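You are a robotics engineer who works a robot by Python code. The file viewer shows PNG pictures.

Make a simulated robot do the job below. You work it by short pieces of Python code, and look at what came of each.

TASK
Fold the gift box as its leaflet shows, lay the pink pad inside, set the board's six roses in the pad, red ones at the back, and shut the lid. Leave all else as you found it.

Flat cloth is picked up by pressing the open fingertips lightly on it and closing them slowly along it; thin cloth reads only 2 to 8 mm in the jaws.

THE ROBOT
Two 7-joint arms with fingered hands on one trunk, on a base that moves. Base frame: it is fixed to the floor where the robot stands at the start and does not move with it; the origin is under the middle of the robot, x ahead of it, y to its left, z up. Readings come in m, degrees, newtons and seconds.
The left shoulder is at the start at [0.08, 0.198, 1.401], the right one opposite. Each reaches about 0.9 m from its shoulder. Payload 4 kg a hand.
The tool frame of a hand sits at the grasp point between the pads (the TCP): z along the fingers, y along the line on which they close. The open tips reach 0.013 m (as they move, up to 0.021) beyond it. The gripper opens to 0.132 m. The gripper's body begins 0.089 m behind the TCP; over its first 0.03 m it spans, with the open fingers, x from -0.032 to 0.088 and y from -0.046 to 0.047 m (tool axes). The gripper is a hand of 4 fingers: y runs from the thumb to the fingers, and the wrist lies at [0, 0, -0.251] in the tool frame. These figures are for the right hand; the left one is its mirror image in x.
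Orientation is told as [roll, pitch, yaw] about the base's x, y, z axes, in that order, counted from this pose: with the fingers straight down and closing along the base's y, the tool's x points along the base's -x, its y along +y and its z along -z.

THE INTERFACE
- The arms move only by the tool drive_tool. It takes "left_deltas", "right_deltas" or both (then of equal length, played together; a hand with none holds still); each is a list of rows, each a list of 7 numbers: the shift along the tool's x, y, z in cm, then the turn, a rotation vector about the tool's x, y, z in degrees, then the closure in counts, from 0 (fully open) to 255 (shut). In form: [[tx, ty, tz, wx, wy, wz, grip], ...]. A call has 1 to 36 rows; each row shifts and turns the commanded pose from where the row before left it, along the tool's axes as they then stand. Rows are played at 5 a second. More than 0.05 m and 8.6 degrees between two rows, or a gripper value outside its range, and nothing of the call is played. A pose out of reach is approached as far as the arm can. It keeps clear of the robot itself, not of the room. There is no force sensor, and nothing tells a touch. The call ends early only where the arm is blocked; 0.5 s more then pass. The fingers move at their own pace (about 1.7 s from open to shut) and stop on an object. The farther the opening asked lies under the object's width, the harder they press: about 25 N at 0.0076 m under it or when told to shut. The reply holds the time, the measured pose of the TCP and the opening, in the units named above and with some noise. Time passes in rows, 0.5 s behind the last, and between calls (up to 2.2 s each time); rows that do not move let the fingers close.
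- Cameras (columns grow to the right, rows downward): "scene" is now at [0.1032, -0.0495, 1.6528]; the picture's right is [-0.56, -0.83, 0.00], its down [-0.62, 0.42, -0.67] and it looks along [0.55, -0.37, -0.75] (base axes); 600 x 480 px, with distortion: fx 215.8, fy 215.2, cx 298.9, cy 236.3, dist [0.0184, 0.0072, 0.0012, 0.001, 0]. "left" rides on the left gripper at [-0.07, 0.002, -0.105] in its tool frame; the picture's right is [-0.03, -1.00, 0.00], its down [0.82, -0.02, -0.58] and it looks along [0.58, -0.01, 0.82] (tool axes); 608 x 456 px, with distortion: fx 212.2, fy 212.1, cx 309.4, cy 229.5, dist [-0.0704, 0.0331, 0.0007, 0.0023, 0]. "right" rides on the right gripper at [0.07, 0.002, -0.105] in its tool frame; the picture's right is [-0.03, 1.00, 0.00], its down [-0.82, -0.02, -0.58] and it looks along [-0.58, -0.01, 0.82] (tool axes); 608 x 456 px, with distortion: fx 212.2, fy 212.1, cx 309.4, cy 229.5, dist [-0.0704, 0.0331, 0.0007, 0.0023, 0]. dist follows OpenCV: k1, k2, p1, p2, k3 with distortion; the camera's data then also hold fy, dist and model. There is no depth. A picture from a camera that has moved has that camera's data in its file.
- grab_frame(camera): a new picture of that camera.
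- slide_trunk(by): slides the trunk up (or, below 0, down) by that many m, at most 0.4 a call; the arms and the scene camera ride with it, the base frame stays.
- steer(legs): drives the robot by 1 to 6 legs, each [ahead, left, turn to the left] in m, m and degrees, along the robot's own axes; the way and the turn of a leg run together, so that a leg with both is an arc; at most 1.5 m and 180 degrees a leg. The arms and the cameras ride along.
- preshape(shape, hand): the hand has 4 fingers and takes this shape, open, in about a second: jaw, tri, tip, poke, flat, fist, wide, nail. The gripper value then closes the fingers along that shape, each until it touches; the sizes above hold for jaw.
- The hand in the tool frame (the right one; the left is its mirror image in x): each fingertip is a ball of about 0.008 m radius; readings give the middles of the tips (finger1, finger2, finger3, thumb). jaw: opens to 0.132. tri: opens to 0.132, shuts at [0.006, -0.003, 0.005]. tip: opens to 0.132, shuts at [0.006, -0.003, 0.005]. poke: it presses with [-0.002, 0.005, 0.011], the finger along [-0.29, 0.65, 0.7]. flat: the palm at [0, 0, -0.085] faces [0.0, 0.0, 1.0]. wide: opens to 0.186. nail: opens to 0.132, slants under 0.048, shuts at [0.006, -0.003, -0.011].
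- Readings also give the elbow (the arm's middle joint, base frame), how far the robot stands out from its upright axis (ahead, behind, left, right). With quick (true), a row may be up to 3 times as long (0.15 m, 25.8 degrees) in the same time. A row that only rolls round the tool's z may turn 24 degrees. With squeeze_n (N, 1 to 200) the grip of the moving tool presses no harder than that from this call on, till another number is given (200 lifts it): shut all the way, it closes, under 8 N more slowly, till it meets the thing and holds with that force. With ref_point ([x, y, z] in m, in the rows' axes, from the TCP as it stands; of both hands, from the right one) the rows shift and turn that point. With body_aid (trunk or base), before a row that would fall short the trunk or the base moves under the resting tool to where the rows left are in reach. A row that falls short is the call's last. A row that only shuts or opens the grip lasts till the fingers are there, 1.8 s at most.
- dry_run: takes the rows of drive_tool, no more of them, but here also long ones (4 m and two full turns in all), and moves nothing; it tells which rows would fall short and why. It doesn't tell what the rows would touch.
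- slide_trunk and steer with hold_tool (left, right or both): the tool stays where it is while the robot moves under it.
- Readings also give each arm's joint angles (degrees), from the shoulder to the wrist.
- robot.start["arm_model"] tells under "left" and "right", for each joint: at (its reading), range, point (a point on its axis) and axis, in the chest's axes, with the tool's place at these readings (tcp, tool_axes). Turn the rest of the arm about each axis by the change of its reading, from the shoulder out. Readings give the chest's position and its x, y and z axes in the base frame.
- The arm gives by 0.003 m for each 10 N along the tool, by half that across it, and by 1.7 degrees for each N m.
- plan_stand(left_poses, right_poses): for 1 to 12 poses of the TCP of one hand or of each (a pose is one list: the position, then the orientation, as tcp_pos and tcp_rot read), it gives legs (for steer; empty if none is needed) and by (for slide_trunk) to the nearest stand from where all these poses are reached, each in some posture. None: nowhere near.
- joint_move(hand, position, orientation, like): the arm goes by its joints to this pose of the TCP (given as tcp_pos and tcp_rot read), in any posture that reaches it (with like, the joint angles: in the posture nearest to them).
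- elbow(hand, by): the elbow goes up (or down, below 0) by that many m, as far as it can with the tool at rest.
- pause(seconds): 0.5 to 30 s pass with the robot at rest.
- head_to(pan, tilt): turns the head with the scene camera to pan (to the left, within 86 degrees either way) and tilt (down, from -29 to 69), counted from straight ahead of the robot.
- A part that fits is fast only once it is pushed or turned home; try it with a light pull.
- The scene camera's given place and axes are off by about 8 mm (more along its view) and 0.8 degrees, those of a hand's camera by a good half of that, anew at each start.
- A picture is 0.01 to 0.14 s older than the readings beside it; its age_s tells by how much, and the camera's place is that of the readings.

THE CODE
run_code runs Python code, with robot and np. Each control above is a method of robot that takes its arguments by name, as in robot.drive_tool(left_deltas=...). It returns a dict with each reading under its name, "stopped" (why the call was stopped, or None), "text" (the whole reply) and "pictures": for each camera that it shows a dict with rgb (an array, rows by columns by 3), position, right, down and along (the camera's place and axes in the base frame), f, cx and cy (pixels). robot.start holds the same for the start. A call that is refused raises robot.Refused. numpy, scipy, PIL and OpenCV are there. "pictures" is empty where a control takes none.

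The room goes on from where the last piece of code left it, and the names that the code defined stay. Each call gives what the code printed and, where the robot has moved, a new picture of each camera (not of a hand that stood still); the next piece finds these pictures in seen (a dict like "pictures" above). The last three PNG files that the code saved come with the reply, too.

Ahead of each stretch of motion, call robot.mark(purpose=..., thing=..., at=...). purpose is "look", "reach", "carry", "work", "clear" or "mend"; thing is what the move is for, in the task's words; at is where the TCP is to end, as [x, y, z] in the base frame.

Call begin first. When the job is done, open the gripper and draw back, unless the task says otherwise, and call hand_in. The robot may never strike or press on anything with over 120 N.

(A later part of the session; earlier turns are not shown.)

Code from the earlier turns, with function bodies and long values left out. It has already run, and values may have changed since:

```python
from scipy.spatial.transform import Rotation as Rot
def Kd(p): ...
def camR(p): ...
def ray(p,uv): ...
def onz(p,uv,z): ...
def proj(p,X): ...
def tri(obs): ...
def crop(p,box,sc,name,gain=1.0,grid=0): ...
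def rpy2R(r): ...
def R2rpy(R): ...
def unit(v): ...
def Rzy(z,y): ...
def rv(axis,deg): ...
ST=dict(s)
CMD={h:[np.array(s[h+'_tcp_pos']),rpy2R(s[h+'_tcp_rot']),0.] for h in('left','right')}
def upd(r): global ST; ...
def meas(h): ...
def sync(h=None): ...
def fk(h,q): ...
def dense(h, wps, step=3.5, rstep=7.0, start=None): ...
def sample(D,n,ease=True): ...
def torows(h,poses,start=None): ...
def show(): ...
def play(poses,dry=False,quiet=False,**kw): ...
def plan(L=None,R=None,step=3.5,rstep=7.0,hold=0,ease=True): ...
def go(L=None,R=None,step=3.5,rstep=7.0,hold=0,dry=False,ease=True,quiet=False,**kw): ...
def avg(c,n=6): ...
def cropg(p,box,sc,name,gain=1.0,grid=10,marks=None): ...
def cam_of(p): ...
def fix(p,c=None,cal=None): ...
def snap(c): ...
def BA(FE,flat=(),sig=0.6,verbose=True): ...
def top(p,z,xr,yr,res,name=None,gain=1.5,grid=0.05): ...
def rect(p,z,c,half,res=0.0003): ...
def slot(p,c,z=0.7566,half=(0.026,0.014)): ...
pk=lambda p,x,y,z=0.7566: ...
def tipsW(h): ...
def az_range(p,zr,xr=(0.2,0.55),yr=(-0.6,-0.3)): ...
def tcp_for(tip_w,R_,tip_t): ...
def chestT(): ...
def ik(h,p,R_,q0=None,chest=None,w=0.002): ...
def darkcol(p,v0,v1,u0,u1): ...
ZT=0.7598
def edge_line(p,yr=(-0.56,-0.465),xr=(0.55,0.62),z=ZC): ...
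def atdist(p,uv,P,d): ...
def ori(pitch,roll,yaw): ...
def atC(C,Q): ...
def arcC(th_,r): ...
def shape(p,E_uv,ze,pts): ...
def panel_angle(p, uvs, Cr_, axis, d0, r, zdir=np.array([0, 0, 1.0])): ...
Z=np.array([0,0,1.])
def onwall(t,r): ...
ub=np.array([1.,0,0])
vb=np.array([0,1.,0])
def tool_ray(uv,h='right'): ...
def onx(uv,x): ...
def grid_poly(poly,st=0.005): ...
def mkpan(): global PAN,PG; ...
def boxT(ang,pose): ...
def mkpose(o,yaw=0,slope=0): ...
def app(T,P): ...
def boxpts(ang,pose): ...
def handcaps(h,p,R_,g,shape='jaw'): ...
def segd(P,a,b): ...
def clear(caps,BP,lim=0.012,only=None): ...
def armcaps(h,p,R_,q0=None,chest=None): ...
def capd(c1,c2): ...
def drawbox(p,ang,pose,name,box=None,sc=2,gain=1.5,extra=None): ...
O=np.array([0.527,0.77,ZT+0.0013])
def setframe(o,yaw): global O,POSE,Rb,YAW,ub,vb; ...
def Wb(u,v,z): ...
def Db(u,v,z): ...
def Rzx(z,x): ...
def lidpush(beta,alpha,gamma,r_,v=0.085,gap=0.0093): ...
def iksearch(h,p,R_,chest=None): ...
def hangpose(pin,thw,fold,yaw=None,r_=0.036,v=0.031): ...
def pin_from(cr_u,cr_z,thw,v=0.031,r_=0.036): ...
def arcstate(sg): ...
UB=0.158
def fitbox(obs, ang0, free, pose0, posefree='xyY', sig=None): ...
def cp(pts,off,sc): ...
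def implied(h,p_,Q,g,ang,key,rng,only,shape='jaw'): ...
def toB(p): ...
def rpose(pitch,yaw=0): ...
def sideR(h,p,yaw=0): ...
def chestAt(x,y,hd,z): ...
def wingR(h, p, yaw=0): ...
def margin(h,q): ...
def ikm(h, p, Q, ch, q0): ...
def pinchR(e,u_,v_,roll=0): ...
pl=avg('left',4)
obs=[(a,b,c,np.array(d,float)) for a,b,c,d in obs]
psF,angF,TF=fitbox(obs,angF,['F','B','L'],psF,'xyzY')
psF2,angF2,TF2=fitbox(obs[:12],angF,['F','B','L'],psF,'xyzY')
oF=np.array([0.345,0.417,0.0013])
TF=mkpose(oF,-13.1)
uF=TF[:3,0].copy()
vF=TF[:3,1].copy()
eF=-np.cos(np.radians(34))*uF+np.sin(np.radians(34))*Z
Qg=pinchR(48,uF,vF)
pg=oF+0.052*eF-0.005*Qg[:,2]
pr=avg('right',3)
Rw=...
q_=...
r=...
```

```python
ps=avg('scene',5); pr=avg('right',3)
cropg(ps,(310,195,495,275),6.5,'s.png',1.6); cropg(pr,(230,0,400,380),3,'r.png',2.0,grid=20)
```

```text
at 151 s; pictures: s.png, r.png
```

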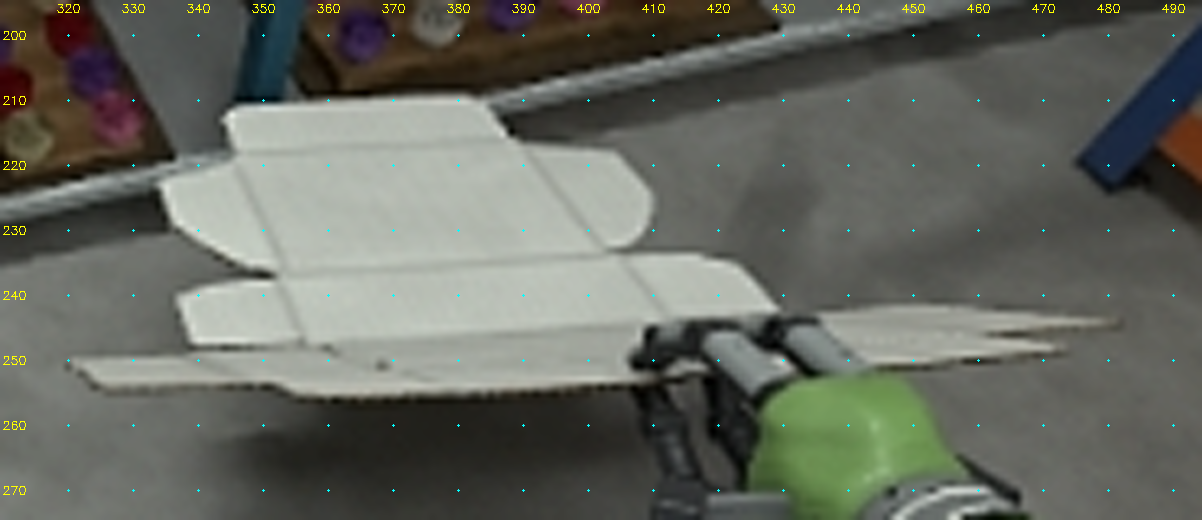

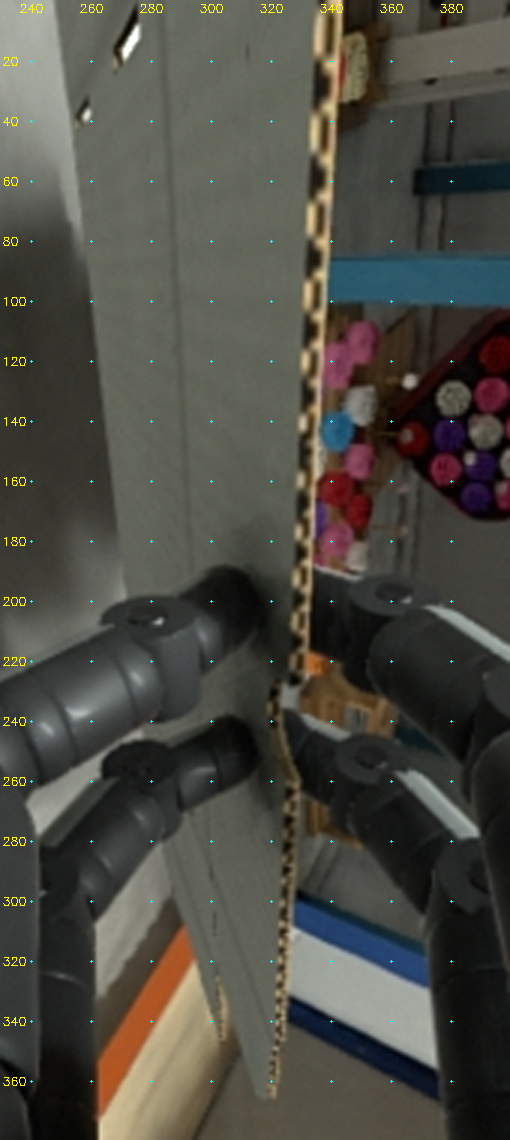

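```python
obs=[(ps,'T',(.4525,.085),(347,211)),(ps,'T',(.4525,-.085),(381,209.3)),(ps,'Dl',(.3555,.174),(334,223)),(ps,'Dr',(.3555,-.174),(404,218)),(ps,'B',(.2305,.113),(352,236.7)),(ps,'B',(.2305,-.113),(403,233.3)),(ps,'base',(.158,.122),(356,247.5)),
(ps,'Ir',(.004,-.276),(481.5,244)),(ps,'Il',(.004,.276),(325,254)),(ps,'EBl',(.21,.192),(336.7,240.5)),(ps,'EBr',(.21,-.192),(423.5,235)),
(pr,'base',(.038,.116,-.001),(272,12)),(pr,'base',(.12,.116,-.001),(257.5,37.5)),(pr,'Ir',(.004,-.276,0),(304,347)),(pr,'F',(-.072,.012,0),(329,228)),(pr,'F',(-.072,-.012,0),(327.5,262)),(pr,'EFr',(-.07,-.167,0),(320.5,364))]
obs=[(a,b,c,np.array(d,float)) for a,b,c,d in obs]
psH,angH,TH=fitbox(obs,{'F':15,'B':60},['F','B'],(0.16,0.34,0.30,-13,45,0),'xyzYSR')
BP=boxpts(angH,TH); A=np.vstack(list(BP.values())); print(A.min(0).round(3),A.max(0).round(3))
pt,Qt=meas('right'); print('tip in F frame',(np.linalg.inv(boxT(angH,TH)['F'])@np.r_[pt+Qt[:,2]*.004,1]).round(4))
drawbox(ps,angH,TH,'s.png',(310,195,495,275),6,1.5)
```

```text
pose [  0.1627   0.3413   0.3115 -12.2764  48.5467   0.6561] {'F': -1.0, 'B': 35.0} res [0.7 1.9 0.6 0.6 0.5 0.  0.1 1.3 0.5 0.3 0.3 1.2 1.7 0.3 0.1 1.1 1.9]
[0.08  0.05  0.123] [0.563 0.61  0.366]
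tip in F frame [-0.0505  0.0012 -0.0011  1.    ]
at 151 s; pictures: s.png
```

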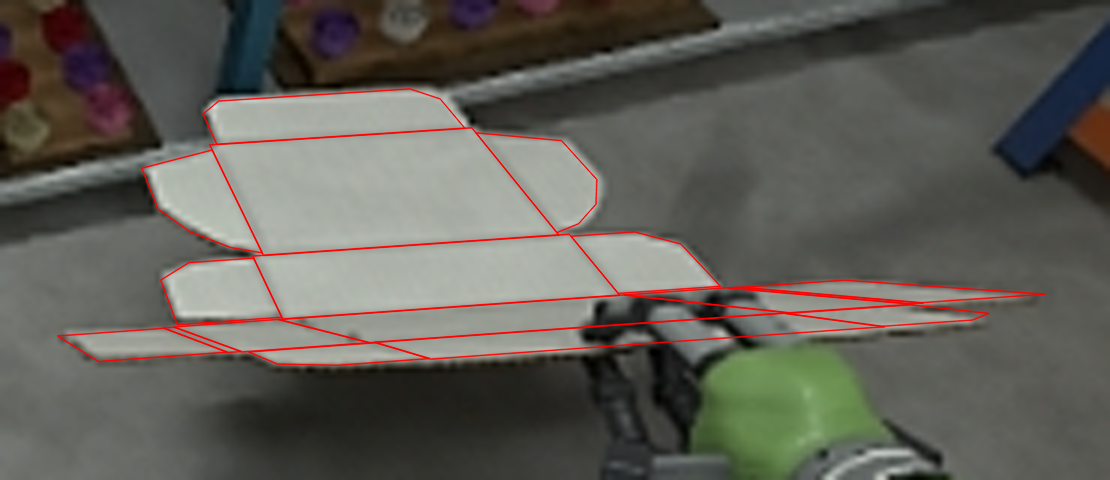

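```python
Rw=[(np.array([0.055,0.335,0.37]),pinchR(32,uF,vF),255)]
r=go(R=Rw,dry=True)
if r['text'].startswith('every'):
    robot.mark(purpose='mend',thing='gift box fallen on the floor',at=[0.055,0.335,0.93])
    r=go(R=Rw,step=2.5,quiet=True)
    if not r['stopped']:
        r=upd(robot.slide_trunk(by=0.4)); print(r['stopped'])
        if not r['stopped']: r=upd(robot.slide_trunk(by=0.16)); print(r['stopped'])
    sync(); show()
```

```text
every row is in reach
right fingertips at the last pose, as now bent (base frame): [[0.066, 0.351, 0.373], [0.058, 0.316, 0.373], [0.05, 0.318, 0.363], [0.059, 0.353, 0.363]]
None
None
left [0.2573 0.7311 0.8824] [ 63.2  47.  125.2] open 0.0 err mm [0. 0. 0.] deg 0.0 q [8.3, 26.6, 9.2, 61.4, 139.7, -155.0, -74.6]
right [0.0559 0.3341 0.9289] [  58.    -0.1 -102.9] open 0.0017 err mm [0. 0. 0.] deg 0.0 q [54.4, -29.8, 45.9, 107.1, 80.0, -104.0, -13.9]
t 160.0 base [-0.2493, 0.8552, -18.5] chest [-0.2456, 0.8558, 1.2233]
at 160 s; pictures: scene, right, left
```

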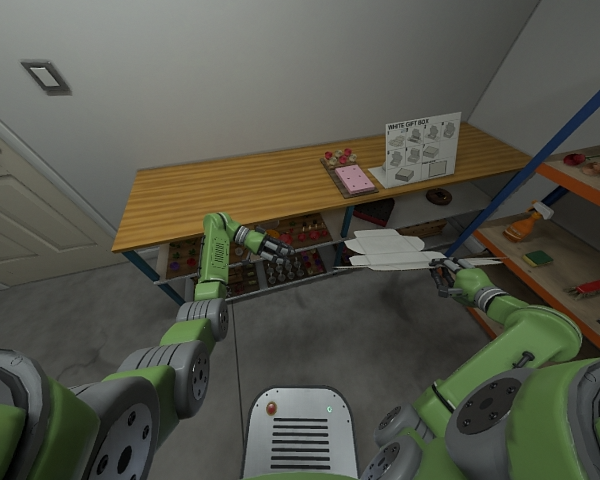

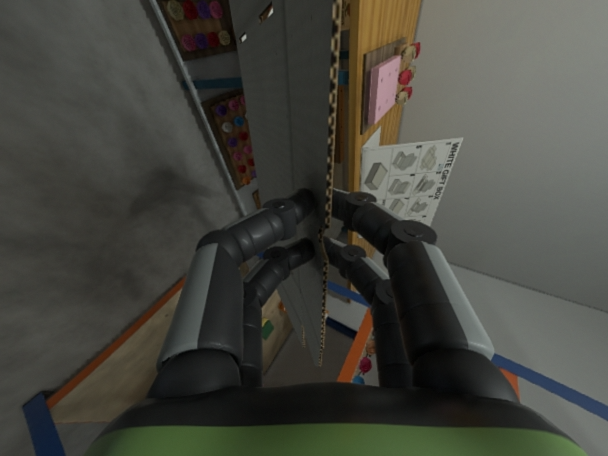

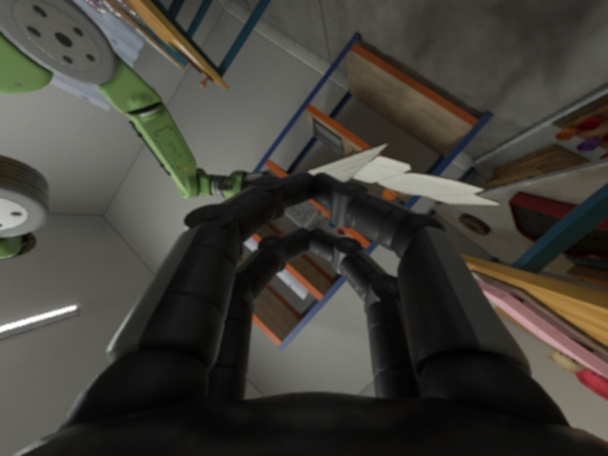

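```python
ps=avg('scene',5); pr=avg('right',3); pl=avg('left',3)
cropg(ps,(325,215,510,295),6.5,'s.png',1.6); cropg(pr,(230,0,400,380),3,'r.png',2.0,grid=20); cropg(pl,(295,130,515,220),5.4,'l.png',1.4)
```

```text
at 160 s; pictures: s.png, r.png, l.png
```

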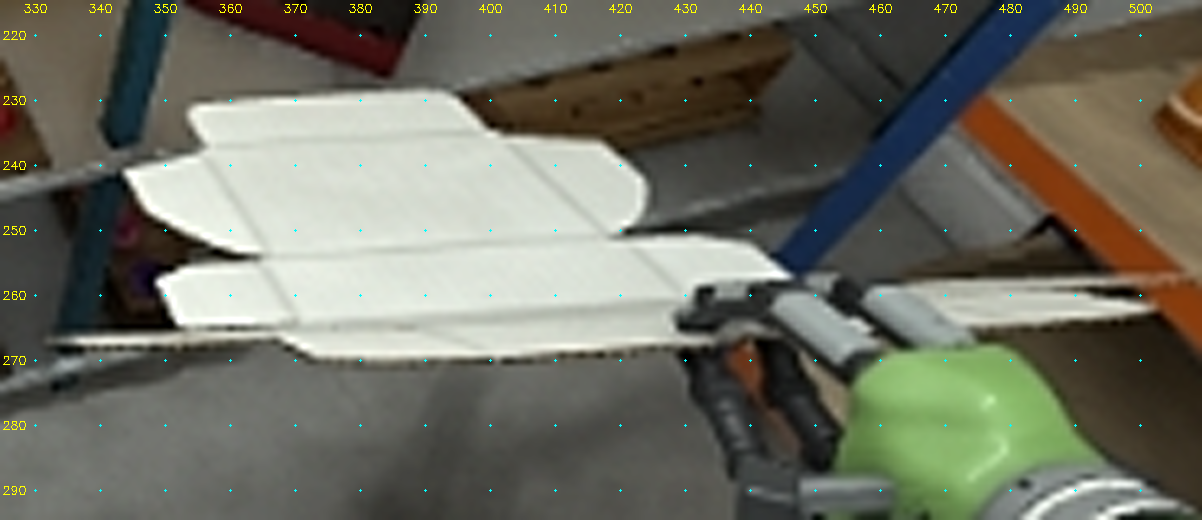

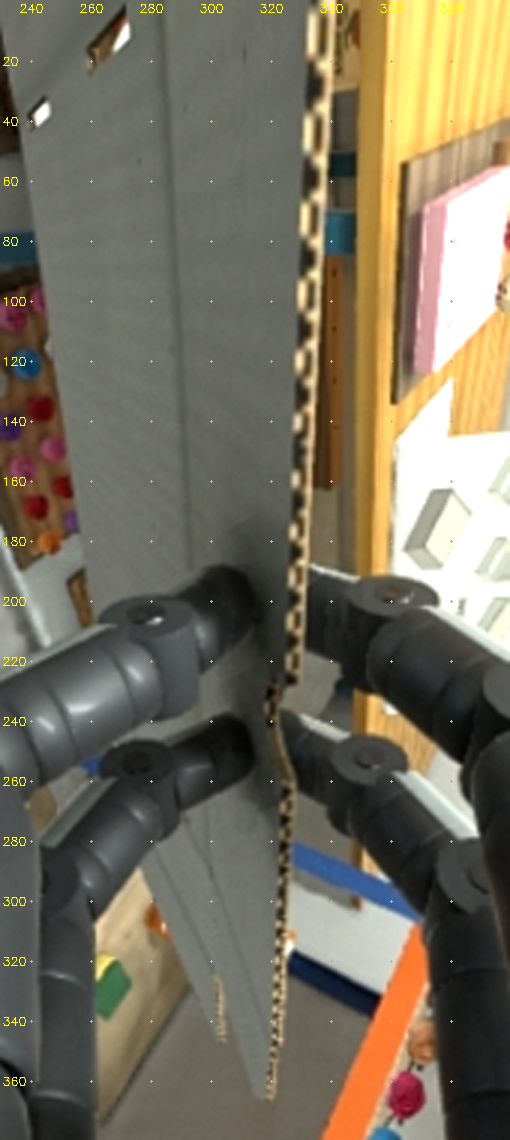

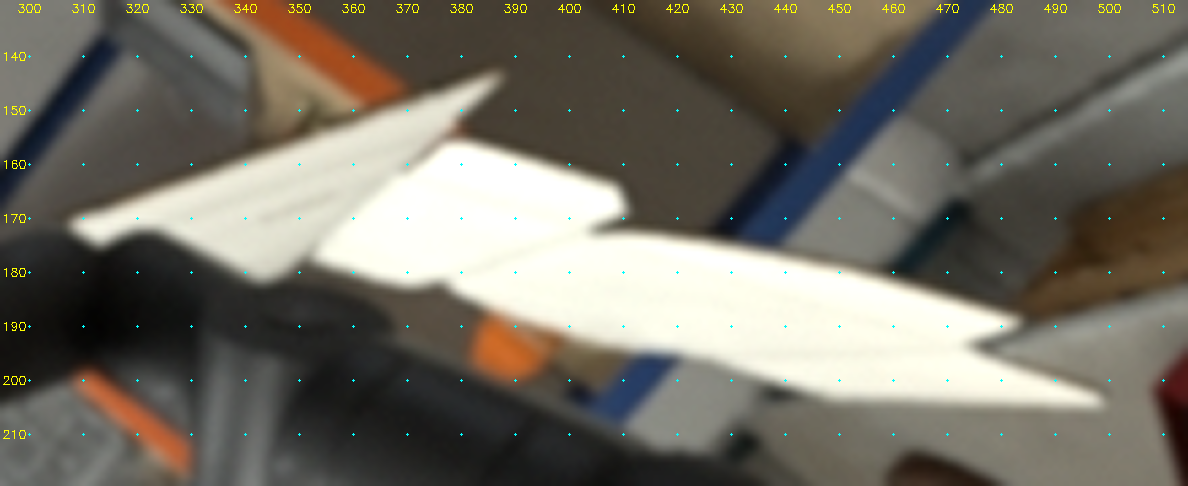

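```python
obs=[(ps,'T',(.4525,.085),(356,230.5)),(ps,'T',(.4525,-.085),(391,228.3)),(ps,'Dl',(.3555,.174),(343.3,241)),(ps,'Dr',(.3555,-.174),(417.5,236.5)),(ps,'B',(.2305,.113),(364.7,254)),(ps,'B',(.2305,-.113),(420,251)),(ps,'base',(.158,.122),(370.3,264.3)),
(ps,'EBl',(.21,.192),(348.5,257.5)),(ps,'EBr',(.21,-.192),(440,252.3)),
(pr,'base',(.038,.116,-.001),(266,12)),(pr,'base',(.12,.116,-.001),(243,37)),(pr,'Ir',(.004,-.276,0),(304,347)),(pr,'F',(-.072,.012,0),(327,228)),(pr,'F',(-.072,-.012,0),(325.5,262)),(pr,'EFr',(-.07,-.167,0),(319.5,364)),
(pl,'Il',(.154,.276),(388,142.5)),(pl,'Dl',(.3555,.174),(484,189)),(pl,'EBl',(.21,.192),(409,164)),(pl,'Il',(.004,.276),(307,171))]
obs=[(a,b,c,np.array(d,float)) for a,b,c,d in obs]
psH,angH,TH=fitbox(obs,{'F':0,'B':35},['F','B','L'],(0.09,0.33,0.89,-13,48,0),'xyzYSR')
BP=boxpts(angH,TH); A=np.vstack(list(BP.values())); print(A.min(0).round(3),A.max(0).round(3))
pt,Qt=meas('right'); print('tip in F frame',(np.linalg.inv(boxT(angH,TH)['F'])@np.r_[pt+Qt[:,2]*.004,1]).round(4))
drawbox(pl,angH,TH,'l.png',(295,130,515,220),5,1.3)
```

```text
pose [  0.0936   0.3248   0.8887 -12.1134  57.9927   0.968 ] {'F': -10.2, 'B': 41.0, 'L': -7.6} res [ 0.6  2.   0.4  1.2  0.7  1.1  0.5  0.3  0.8  1.3  1.   1.1  0.6  0.3  3.4  5.8  7.3  1.6 27.5]
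[0.01  0.039 0.64 ] [0.459 0.593 0.943]
tip in F frame [-0.0521  0.0009 -0.0007  1.    ]
at 160 s; pictures: l.png
```

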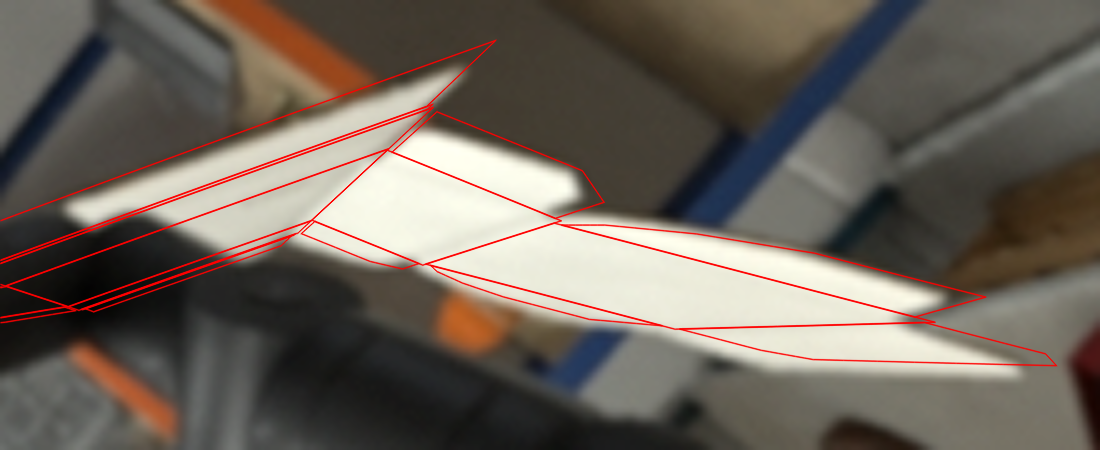

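```python
def rel(x,y,z):
    b=ST['robot x, y, heading']; return np.array([b[0],b[1],0])+rv(Z,b[2])@np.array([x,y,z])
hd=ST['robot x, y, heading'][2]; uR=rv(Z,hd)[:,0]; vR=rv(Z,hd)[:,1]
Rw=[(np.array([0.085,0.44,0.985]),pinchR(14,uF,vF),255),(rel(0.49,-0.2,0.97),pinchR(6,uR,vR),255),(rel(0.475,0.0,0.95),pinchR(5,uR,vR),255)]
def dirR(h,dvec,xvec): return Rzx(dvec,xvec)
Ql=Rzx(-0.8*vR-0.35*uR-0.45*Z,uR)
Lw=[(rel(0.52,0.25,0.94),None,255),(rel(0.56,0.36,0.95),Ql,255),(rel(0.56,0.37,0.95),Ql,255)]
for h,W_ in(('right',Rw),('left',Lw)):
    q_=np.array(ST[h+'_joint angles'])
    for w in W_:
        q_,e=ikm(h,w[0],CMD[h][1] if w[1] is None else w[1],chestT(),q_); print(h,q_.round(0),round(e,1))
r=go(L=Lw,R=Rw,dry=True)
```

```text
right [ 43. -46.  36. 128.  75. -74. -27.] 0.0
right [  2. -46.  27. 127.  12. -28.   2.] 0.0
right [-54. -32.  29. 111. -53. -68.  84.] 0.0
left [  29.   24.   59.    2.  136. -164.  -89.] 38.7
left [  34.   88.  -14.    2.  112. -164.  -53.] 30.0
left [  34.   87.  -13.    2.  111. -164.  -53.] 32.9
left hand would fall short: row 4, 5, 6, 7, 8, 9, 10, 11, 12, 13, 14, 15 (row 4: joint 4, 6 at its end (1 is at the shoulder); short by 0.032 m and 0.0 degrees; no clear posture reaches the last pose from here; it does with the base 0.0 m ahead and 0.3 to the left; it does with the tool turned by [13.0, -22.0, 15.0] degrees about the base axes; with body_aid the robot looks for a place from which the rows are in reach)
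right hand would fall short: row 5, 6, 7, 8, 9, 10, 11, 12, 13, 14, 15, 16 (row 5: the arm would meet the robot's body; short by 0.009 m and 1.0 degrees; another posture of the arm reaches the last pose; with body_aid the robot looks for a place from which the rows are in reach)
left fingertips at the last pose, as now bent (base frame): [[0.381, 1.034, 0.954], [0.41, 1.013, 0.948], [0.411, 1.017, 0.94], [0.383, 1.039, 0.946]]
right fingertips at the last pose, as now bent (base frame): [[0.212, 0.72, 0.957], [0.201, 0.686, 0.956], [0.199, 0.686, 0.944], [0.21, 0.721, 0.944]]
at 160 s; pictures: scene
```

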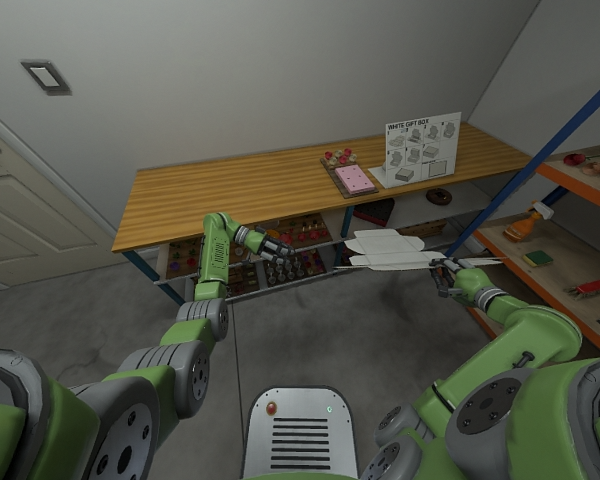

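```python
def Fpose(th,e,o,u_,v_,r_=0.0515):
    a=np.radians(th); Q=pinchR(e,u_,v_); tip=o+r_*(-np.cos(a)*u_+np.sin(a)*Z); return tip-0.004*Q[:,2],Q
def drylong(h,poses,g=255):
    rows=torows(h,[(p,Q,g) for p,Q in poses]); r=robot.dry_run(**{h+'_deltas':rows}); return r['text'].split('\n')[0][:260]
for us,vs in[(0.56,0),(0.52,0),(0.48,0),(0.44,0),(0.40,0)]:
    o=rel(us,vs,ZT+0.0013)
    seq=[(rel(0.55,-0.35,1.0),pinchR(30,uR,vR)),(rel(0.60,-0.1,1.0),pinchR(25,uR,vR)),(rel(us+0.02,vs,0.92),pinchR(25,uR,vR))]+[Fpose(th,e,o,uR,vR) for th,e in[(25,40),(45,55),(70,70),(95,85),(115,98),(135,113)]]
    print(us,vs,drylong('right',seq))
```

```text
0.56 0 right hand would fall short: row 9 (row 9: the arm is stretched; short by 0.007 m and 5.0 degrees; the last pose is in reach with the trunk moved by -0.15 m; with body_aid the robot looks for a place from which the rows are in reach)
0.52 0 every row is in reach
0.48 0 every row is in reach
0.44 0 every row is in reach
0.4 0 every row is in reach
at 160 s; pictures: scene
```

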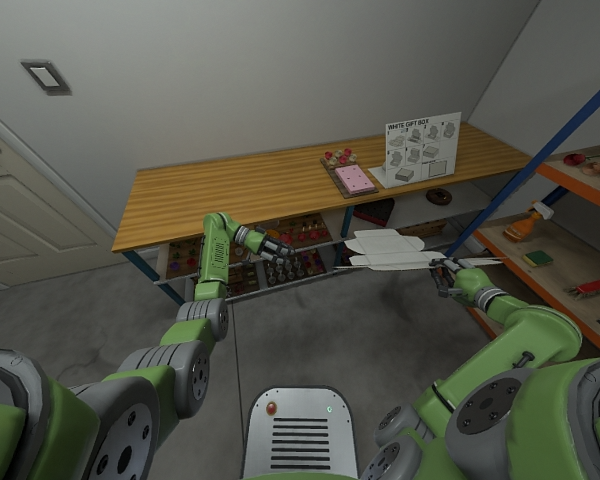

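```python
Rw=[(rel(0.55,-0.36,1.03),pinchR(28,uR,vR),255),(rel(0.58,-0.18,1.05),pinchR(24,uR,vR),255),(rel(0.52,-0.05,1.05),pinchR(24,uR,vR),255),(rel(0.46,0,1.045),pinchR(24,uR,vR),255)]
Ql=Rzx(-0.62*vR+0.12*uR-0.77*Z,uR*0.3+vR*-0.77+Z*-0.62*-1)
Ql=Rzy(-0.62*vR+0.15*uR-0.77*Z,uR)
Lw=[(rel(0.52,0.18,0.92),None,255),(rel(0.54,0.33,0.96),Ql,255),(rel(0.54,0.36,0.96),Ql,255)]
for h,W_ in(('right',Rw),('left',Lw)):
    q_=np.array(ST[h+'_joint angles'])
    for w in W_:
        q_,e=ikm(h,w[0],CMD[h][1] if w[1] is None else w[1],chestT(),q_); print(h,q_.round(0),round(e,1))
print(np.degrees(Rot.from_matrix(CMD['left'][1].T@Ql).magnitude()))
Lw=[(rel(0.53,0.35,0.96),Ql,255)]
r=go(L=Lw,R=Rw,dry=True)
```

```text
right [  34.  -17.   49.  108.   61. -100.    9.] 0.0
right [ -3. -23.  53. 111.  23. -89.  28.] 0.0
right [-35. -23.  49. 117.  -2. -99.  51.] 0.0
right [ -52.  -22.   43.  122.  -12. -109.   63.] 0.0
left [  23.   21.   59.    2.  137. -164.  -88.] 16.4
left [  34.   13.   77.   17.  110. -157.   53.] 0.0
left [  37.   20.   73.   13.  109. -158.   50.] 0.0
149.28423862523604
every row is in reach
left fingertips at the last pose, as now bent (base frame): [[0.363, 1.003, 0.967], [0.373, 1.029, 0.945], [0.364, 1.031, 0.944], [0.355, 1.005, 0.967]]
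right fingertips at the last pose, as now bent (base frame): [[0.199, 0.724, 1.05], [0.187, 0.691, 1.049], [0.182, 0.692, 1.039], [0.193, 0.726, 1.039]]
at 160 s; pictures: scene
```

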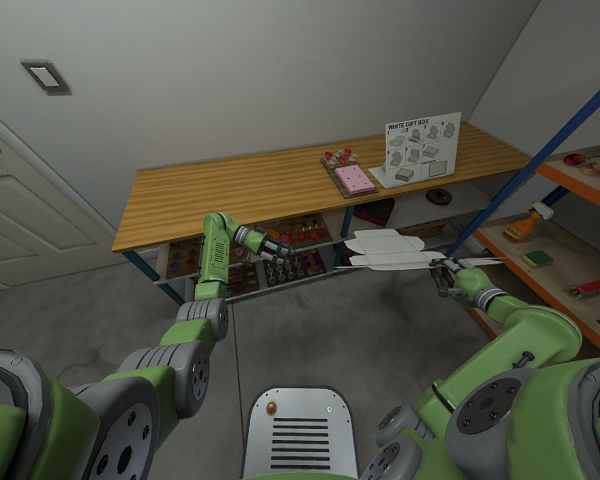

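```python
Rw=[(rel(0.50,-0.33,1.07),pinchR(27,uR,vR),255),(rel(0.53,-0.18,1.10),pinchR(23,uR,vR),255),(rel(0.51,-0.06,1.095),pinchR(22,uR,vR),255),(rel(0.465,0,1.08),pinchR(22,uR,vR),255)]
Ql=Rzy(0.28*uR-0.77*vR-0.57*Z,uR+0.3*vR)
Lw=[(rel(0.50,0.38,0.96),Ql,150)]
PL_=plan(Lw,None,step=4,rstep=8)['left']; PR_=plan(None,Rw,step=3.0)['right']; print(len(PL_),len(PR_))
n=max(len(PL_),len(PR_)); PL_+= [PL_[-1]]*(n-len(PL_)); PR_=[tuple(CMD['right'])]*(n-len(PR_))+PR_
# clearance of the hanging box to the left hand on the way
pt,Qt=meas('right'); Th=np.eye(4); Th[:3,:3]=Qt; Th[:3,3]=pt; rel_=np.linalg.inv(Th)@TH
for i in range(0,n,3):
    Th[:3,:3]=PR_[i][1]; Th[:3,3]=PR_[i][0]; BP=boxpts(angH,Th@rel_); A=np.vstack(list(BP.values()))
    print(i,A.min(0).round(2),A.max(0).round(2),clear(handcaps('left',*PL_[i]),BP,0.05,only=list(BP)))
r=play({'left':PL_,'right':PR_},dry=True)
```

```text
21 19
0 [0.01 0.04 0.64] [0.46 0.59 0.94] {}
3 [0.02 0.05 0.69] [0.48 0.6  0.98] {}
6 [0.05 0.07 0.78] [0.53 0.62 1.06] {}
9 [0.08 0.12 0.84] [0.58 0.68 1.09] {}
12 [0.13 0.2  0.87] [0.63 0.75 1.11] {}
15 [0.14 0.28 0.88] [0.65 0.83 1.11] {}
18 [0.14 0.36 0.87] [0.65 0.92 1.1 ] {}
every row is in reach
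left fingertips at the last pose, as now bent (base frame): [[0.349, 1.043, 0.972], [0.351, 1.064, 0.942], [0.341, 1.064, 0.942], [0.34, 1.044, 0.972]]
right fingertips at the last pose, as now bent (base frame): [[0.204, 0.722, 1.085], [0.192, 0.688, 1.084], [0.187, 0.69, 1.073], [0.198, 0.724, 1.073]]
at 160 s; pictures: scene
```

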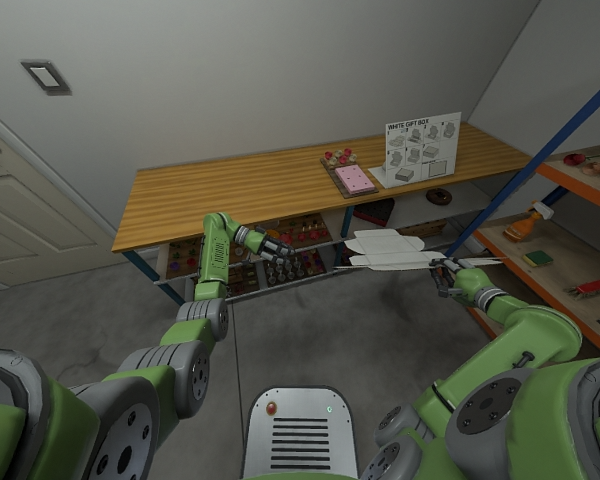

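```python
robot.mark(purpose='carry',thing='gift box',at=[0.60,0.87,0.80])
r=play({'left':PL_,'right':PR_},quiet=True)
def legto(x,y,hd):
    b=np.array(ST['robot x, y, heading']); d=rv(Z,-b[2])[:2,:2]@(np.array([x,y])-b[:2]); th=np.radians(hd-b[2])
    if abs(th)>1e-4: d=np.linalg.solve(np.array([[np.sin(th),-(1-np.cos(th))],[1-np.cos(th),np.sin(th)]])/th,d)
    return [float(d[0]),float(d[1]),float(hd-b[2])]
if not r['stopped']:
    r=upd(robot.steer(legs=[legto(0.215,0.885,-2)])); print(r['stopped'])
sync(); show()
ps=avg('scene',4); pl=avg('left',3)
```

```text
None
left [0.7229 1.2453 0.9618] [  2.7 -55.3 -75.5] open 0.0536 err mm [0. 0. 0.] deg 0.0 q [47.0, 12.4, 73.2, 14.8, 131.1, -164.7, 66.1]
right [0.6725 0.8636 1.081 ] [ 68.2   0.  -92.5] open 0.001 err mm [0. 0. 0.] deg 0.0 q [-52.6, -24.5, 53.2, 117.0, -12.8, -108.9, 61.6]
t 168.8 base [0.2093, 0.8825, -2.5] chest [0.2102, 0.8844, 1.2265]
at 169 s; pictures: scene, right, left
```

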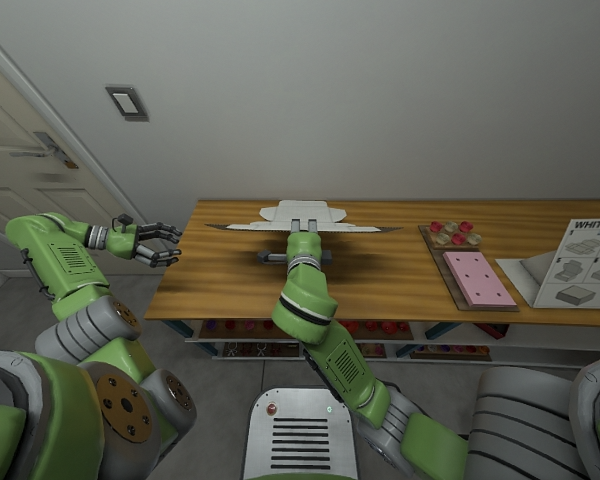

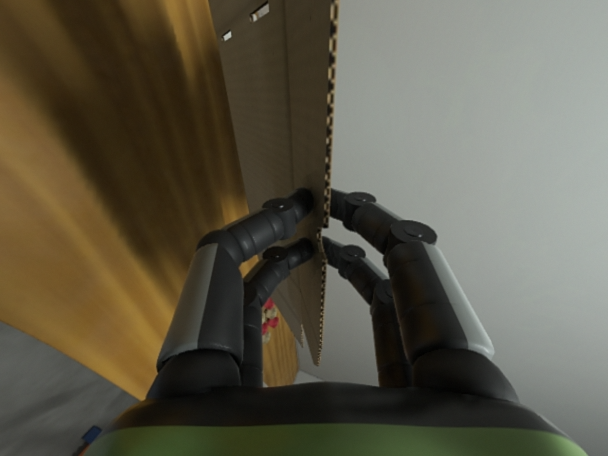

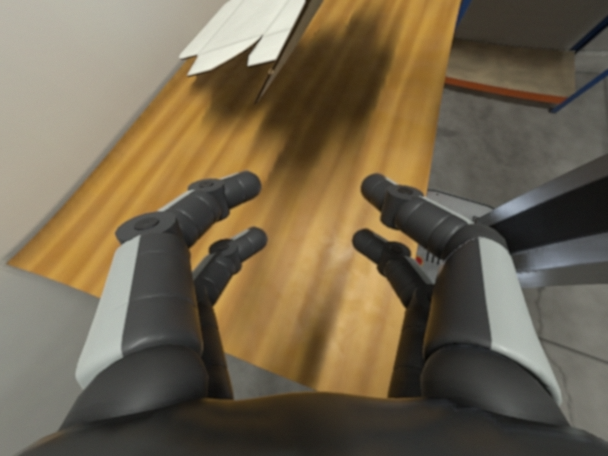

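```python
pr=avg('right',3)
cropg(pl,(160,0,340,115),6,'l.png',1.2); cropg(ps,(195,185,410,245),5.5,'s.png',1.4); cropg(pr,(200,0,400,380),3,'r.png',2.2,grid=20)
```

```text
at 169 s; pictures: l.png, s.png, r.png
```

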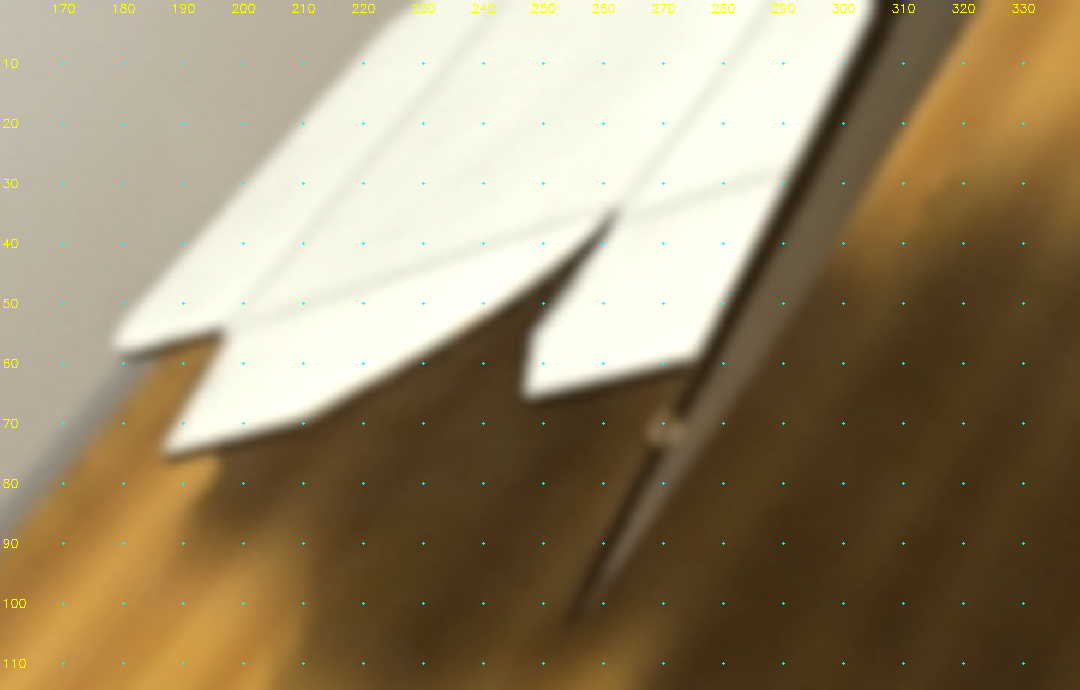

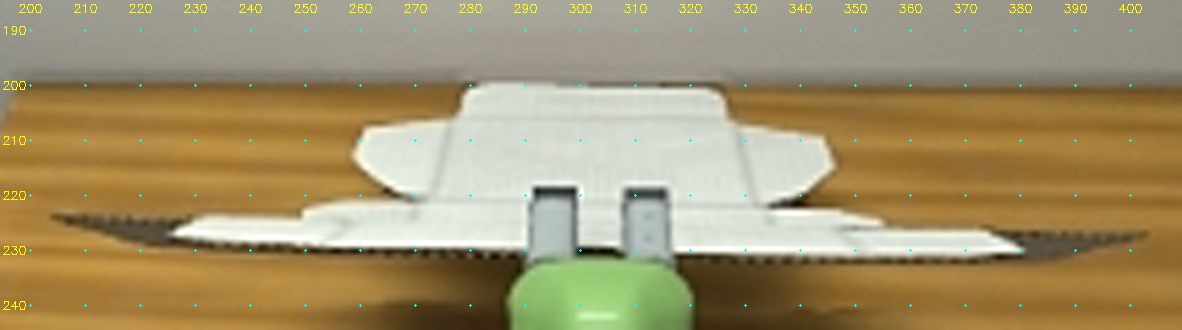

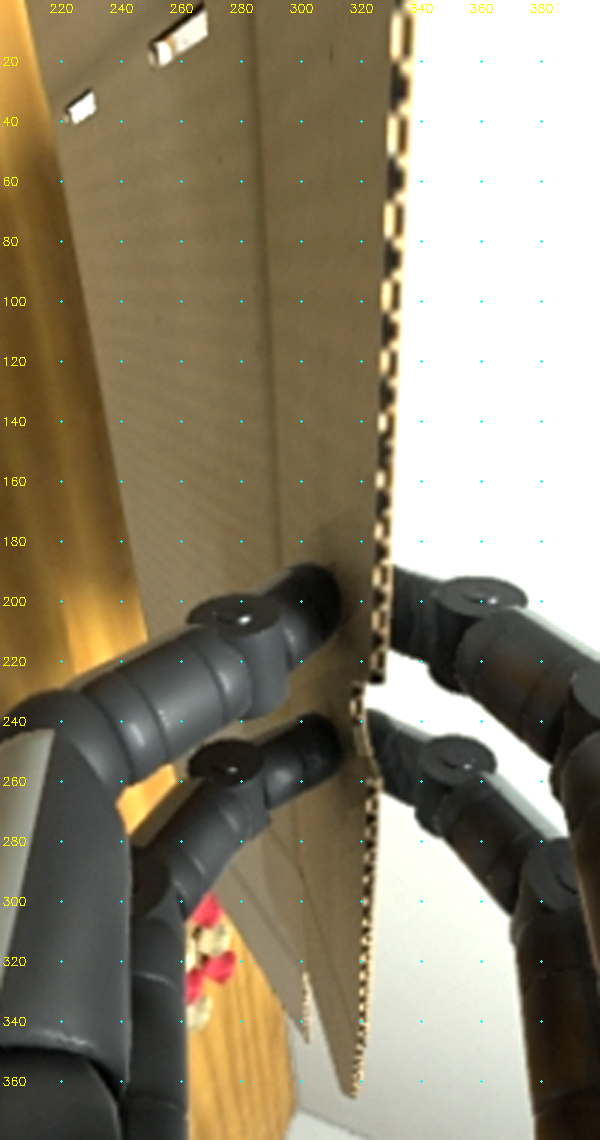

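```python
obs=[(ps,'Dl',(.3555,.174),(260.7,207.7)),(ps,'Dr',(.3555,-.174),(344,209.5)),(ps,'B',(.2305,.113),(271.5,221.2)),(ps,'B',(.2305,-.113),(333,222.2)),(ps,'Il',(.004,.276),(203,223.5)),(ps,'Ir',(.004,-.276),(403.5,227)),
(pr,'base',(.038,.116,-.001),(259.5,11.5)),(pr,'base',(.12,.116,-.001),(226,35)),(pr,'Ir',(.004,-.276,0),(302,347)),(pr,'F',(-.072,.012,0),(325,228)),(pr,'F',(-.072,-.012,0),(324,262)),(pr,'EFr',(-.07,-.167,0),(318,364)),
(pl,'Il',(.154,.276),(254.5,104)),(pl,'Dl',(.3555,.174),(186.5,75.5)),(pl,'EBl',(.21,.192),(247,66)),(pl,'B',(.2305,.113),(262.5,34)),(pl,'L',(.378,.108),(197,54))]
obs=[(a,b,c,np.array(d,float)) for a,b,c,d in obs]
psH,angH,TH=fitbox(obs,{'F':-15,'B':35},['F','B','L'],(0.72,0.86,1.05,-2,55,0),'xyzYSR')
TT=boxT(angH,TH); print('back crease',app(TT['base'],[UB,0,0]).round(3),'tip',app(TT['T'],[.4525,0,0]).round(3))
pt,Qt=meas('right'); print('tip in F frame',(np.linalg.inv(TT['F'])@np.r_[pt+Qt[:,2]*.004,1]).round(4))
```

```text
pose [ 0.7175  0.8613  1.0483 -1.1431 55.7574  1.541 ] {'F': -18.5, 'B': 39.9, 'L': -4.8} res [0.4 0.7 0.7 0.7 0.8 0.8 1.5 0.7 0.7 0.8 0.4 2.8 6.1 2.7 1.2 0.8 0.5]
back crease [0.806 0.859 0.918] tip [1.084 0.849 0.82 ]
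tip in F frame [-0.0518  0.0009 -0.0002  1.    ]
at 169 s; pictures: none, as the robot has not moved
```

```python
setframe([0.646,0.862,ZT+0.0013],-2.3)
def tipPose(u,z,e):
    Q=pinchR(e,ub,vb); return Wb(u,0,z)-0.004*Q[:,2],Q
Rw=[(*tipPose(.041,.259,22),255),(*tipPose(.014,.154,24),255),(*tipPose(-.011,.122,29),255,2.5),(*tipPose(-.030,.080,40),255,2.5),(*Fpose(48,57,O,ub,vb,.0515),255,2.0),(*Fpose(62,68,O,ub,vb,.0505),255,1.5),(*Fpose(76,79,O,ub,vb,.050),255,1.5)]
r=go(R=Rw,dry=True)
if r['text'].startswith('every'):
    robot.mark(purpose='carry',thing='gift box',at=Rw[-1][0].tolist())
    r=go(R=Rw,step=3.0,rstep=6)
    ps=avg('scene',4); pr=avg('right',3); pl=avg('left',3)
    drawbox(ps,{'F':76,'B':40},POSE,'s.png',(190,170,420,330),5,1.2); drawbox(pl,{'F':76,'B':40},POSE,'l.png',(130,0,450,220),3.4,1.0); drawbox(pr,{'F':76,'B':40},POSE,'r.png',(150,0,608,400),2.2,1.2)
```

```text
every row is in reach
right fingertips at the last pose, as now bent (base frame): [[0.64, 0.881, 0.809], [0.639, 0.845, 0.809], [0.626, 0.845, 0.808], [0.628, 0.881, 0.808]]
left [0.7267 1.2446 0.9605] [  2.5 -55.3 -75.5] open 0.0536 err mm [ 3.8 -0.7 -1.3] deg 0.2 q [47.0, 12.5, 73.1, 14.9, 131.0, -164.7, 66.1]
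right [0.6342 0.8622 0.8128] [ 11.3  -0.4 -92.2] open 0.0007 err mm [ 1.  -0.3 -0.7] deg 0.5 q [-33.2, -22.1, 56.9, 82.4, 45.5, -137.6, 82.9]
t 173.4 base [0.2094, 0.8825, -2.5] chest [0.2127, 0.8859, 1.2252]
at 173 s; pictures: scene, right, s.png, l.png, r.png
```

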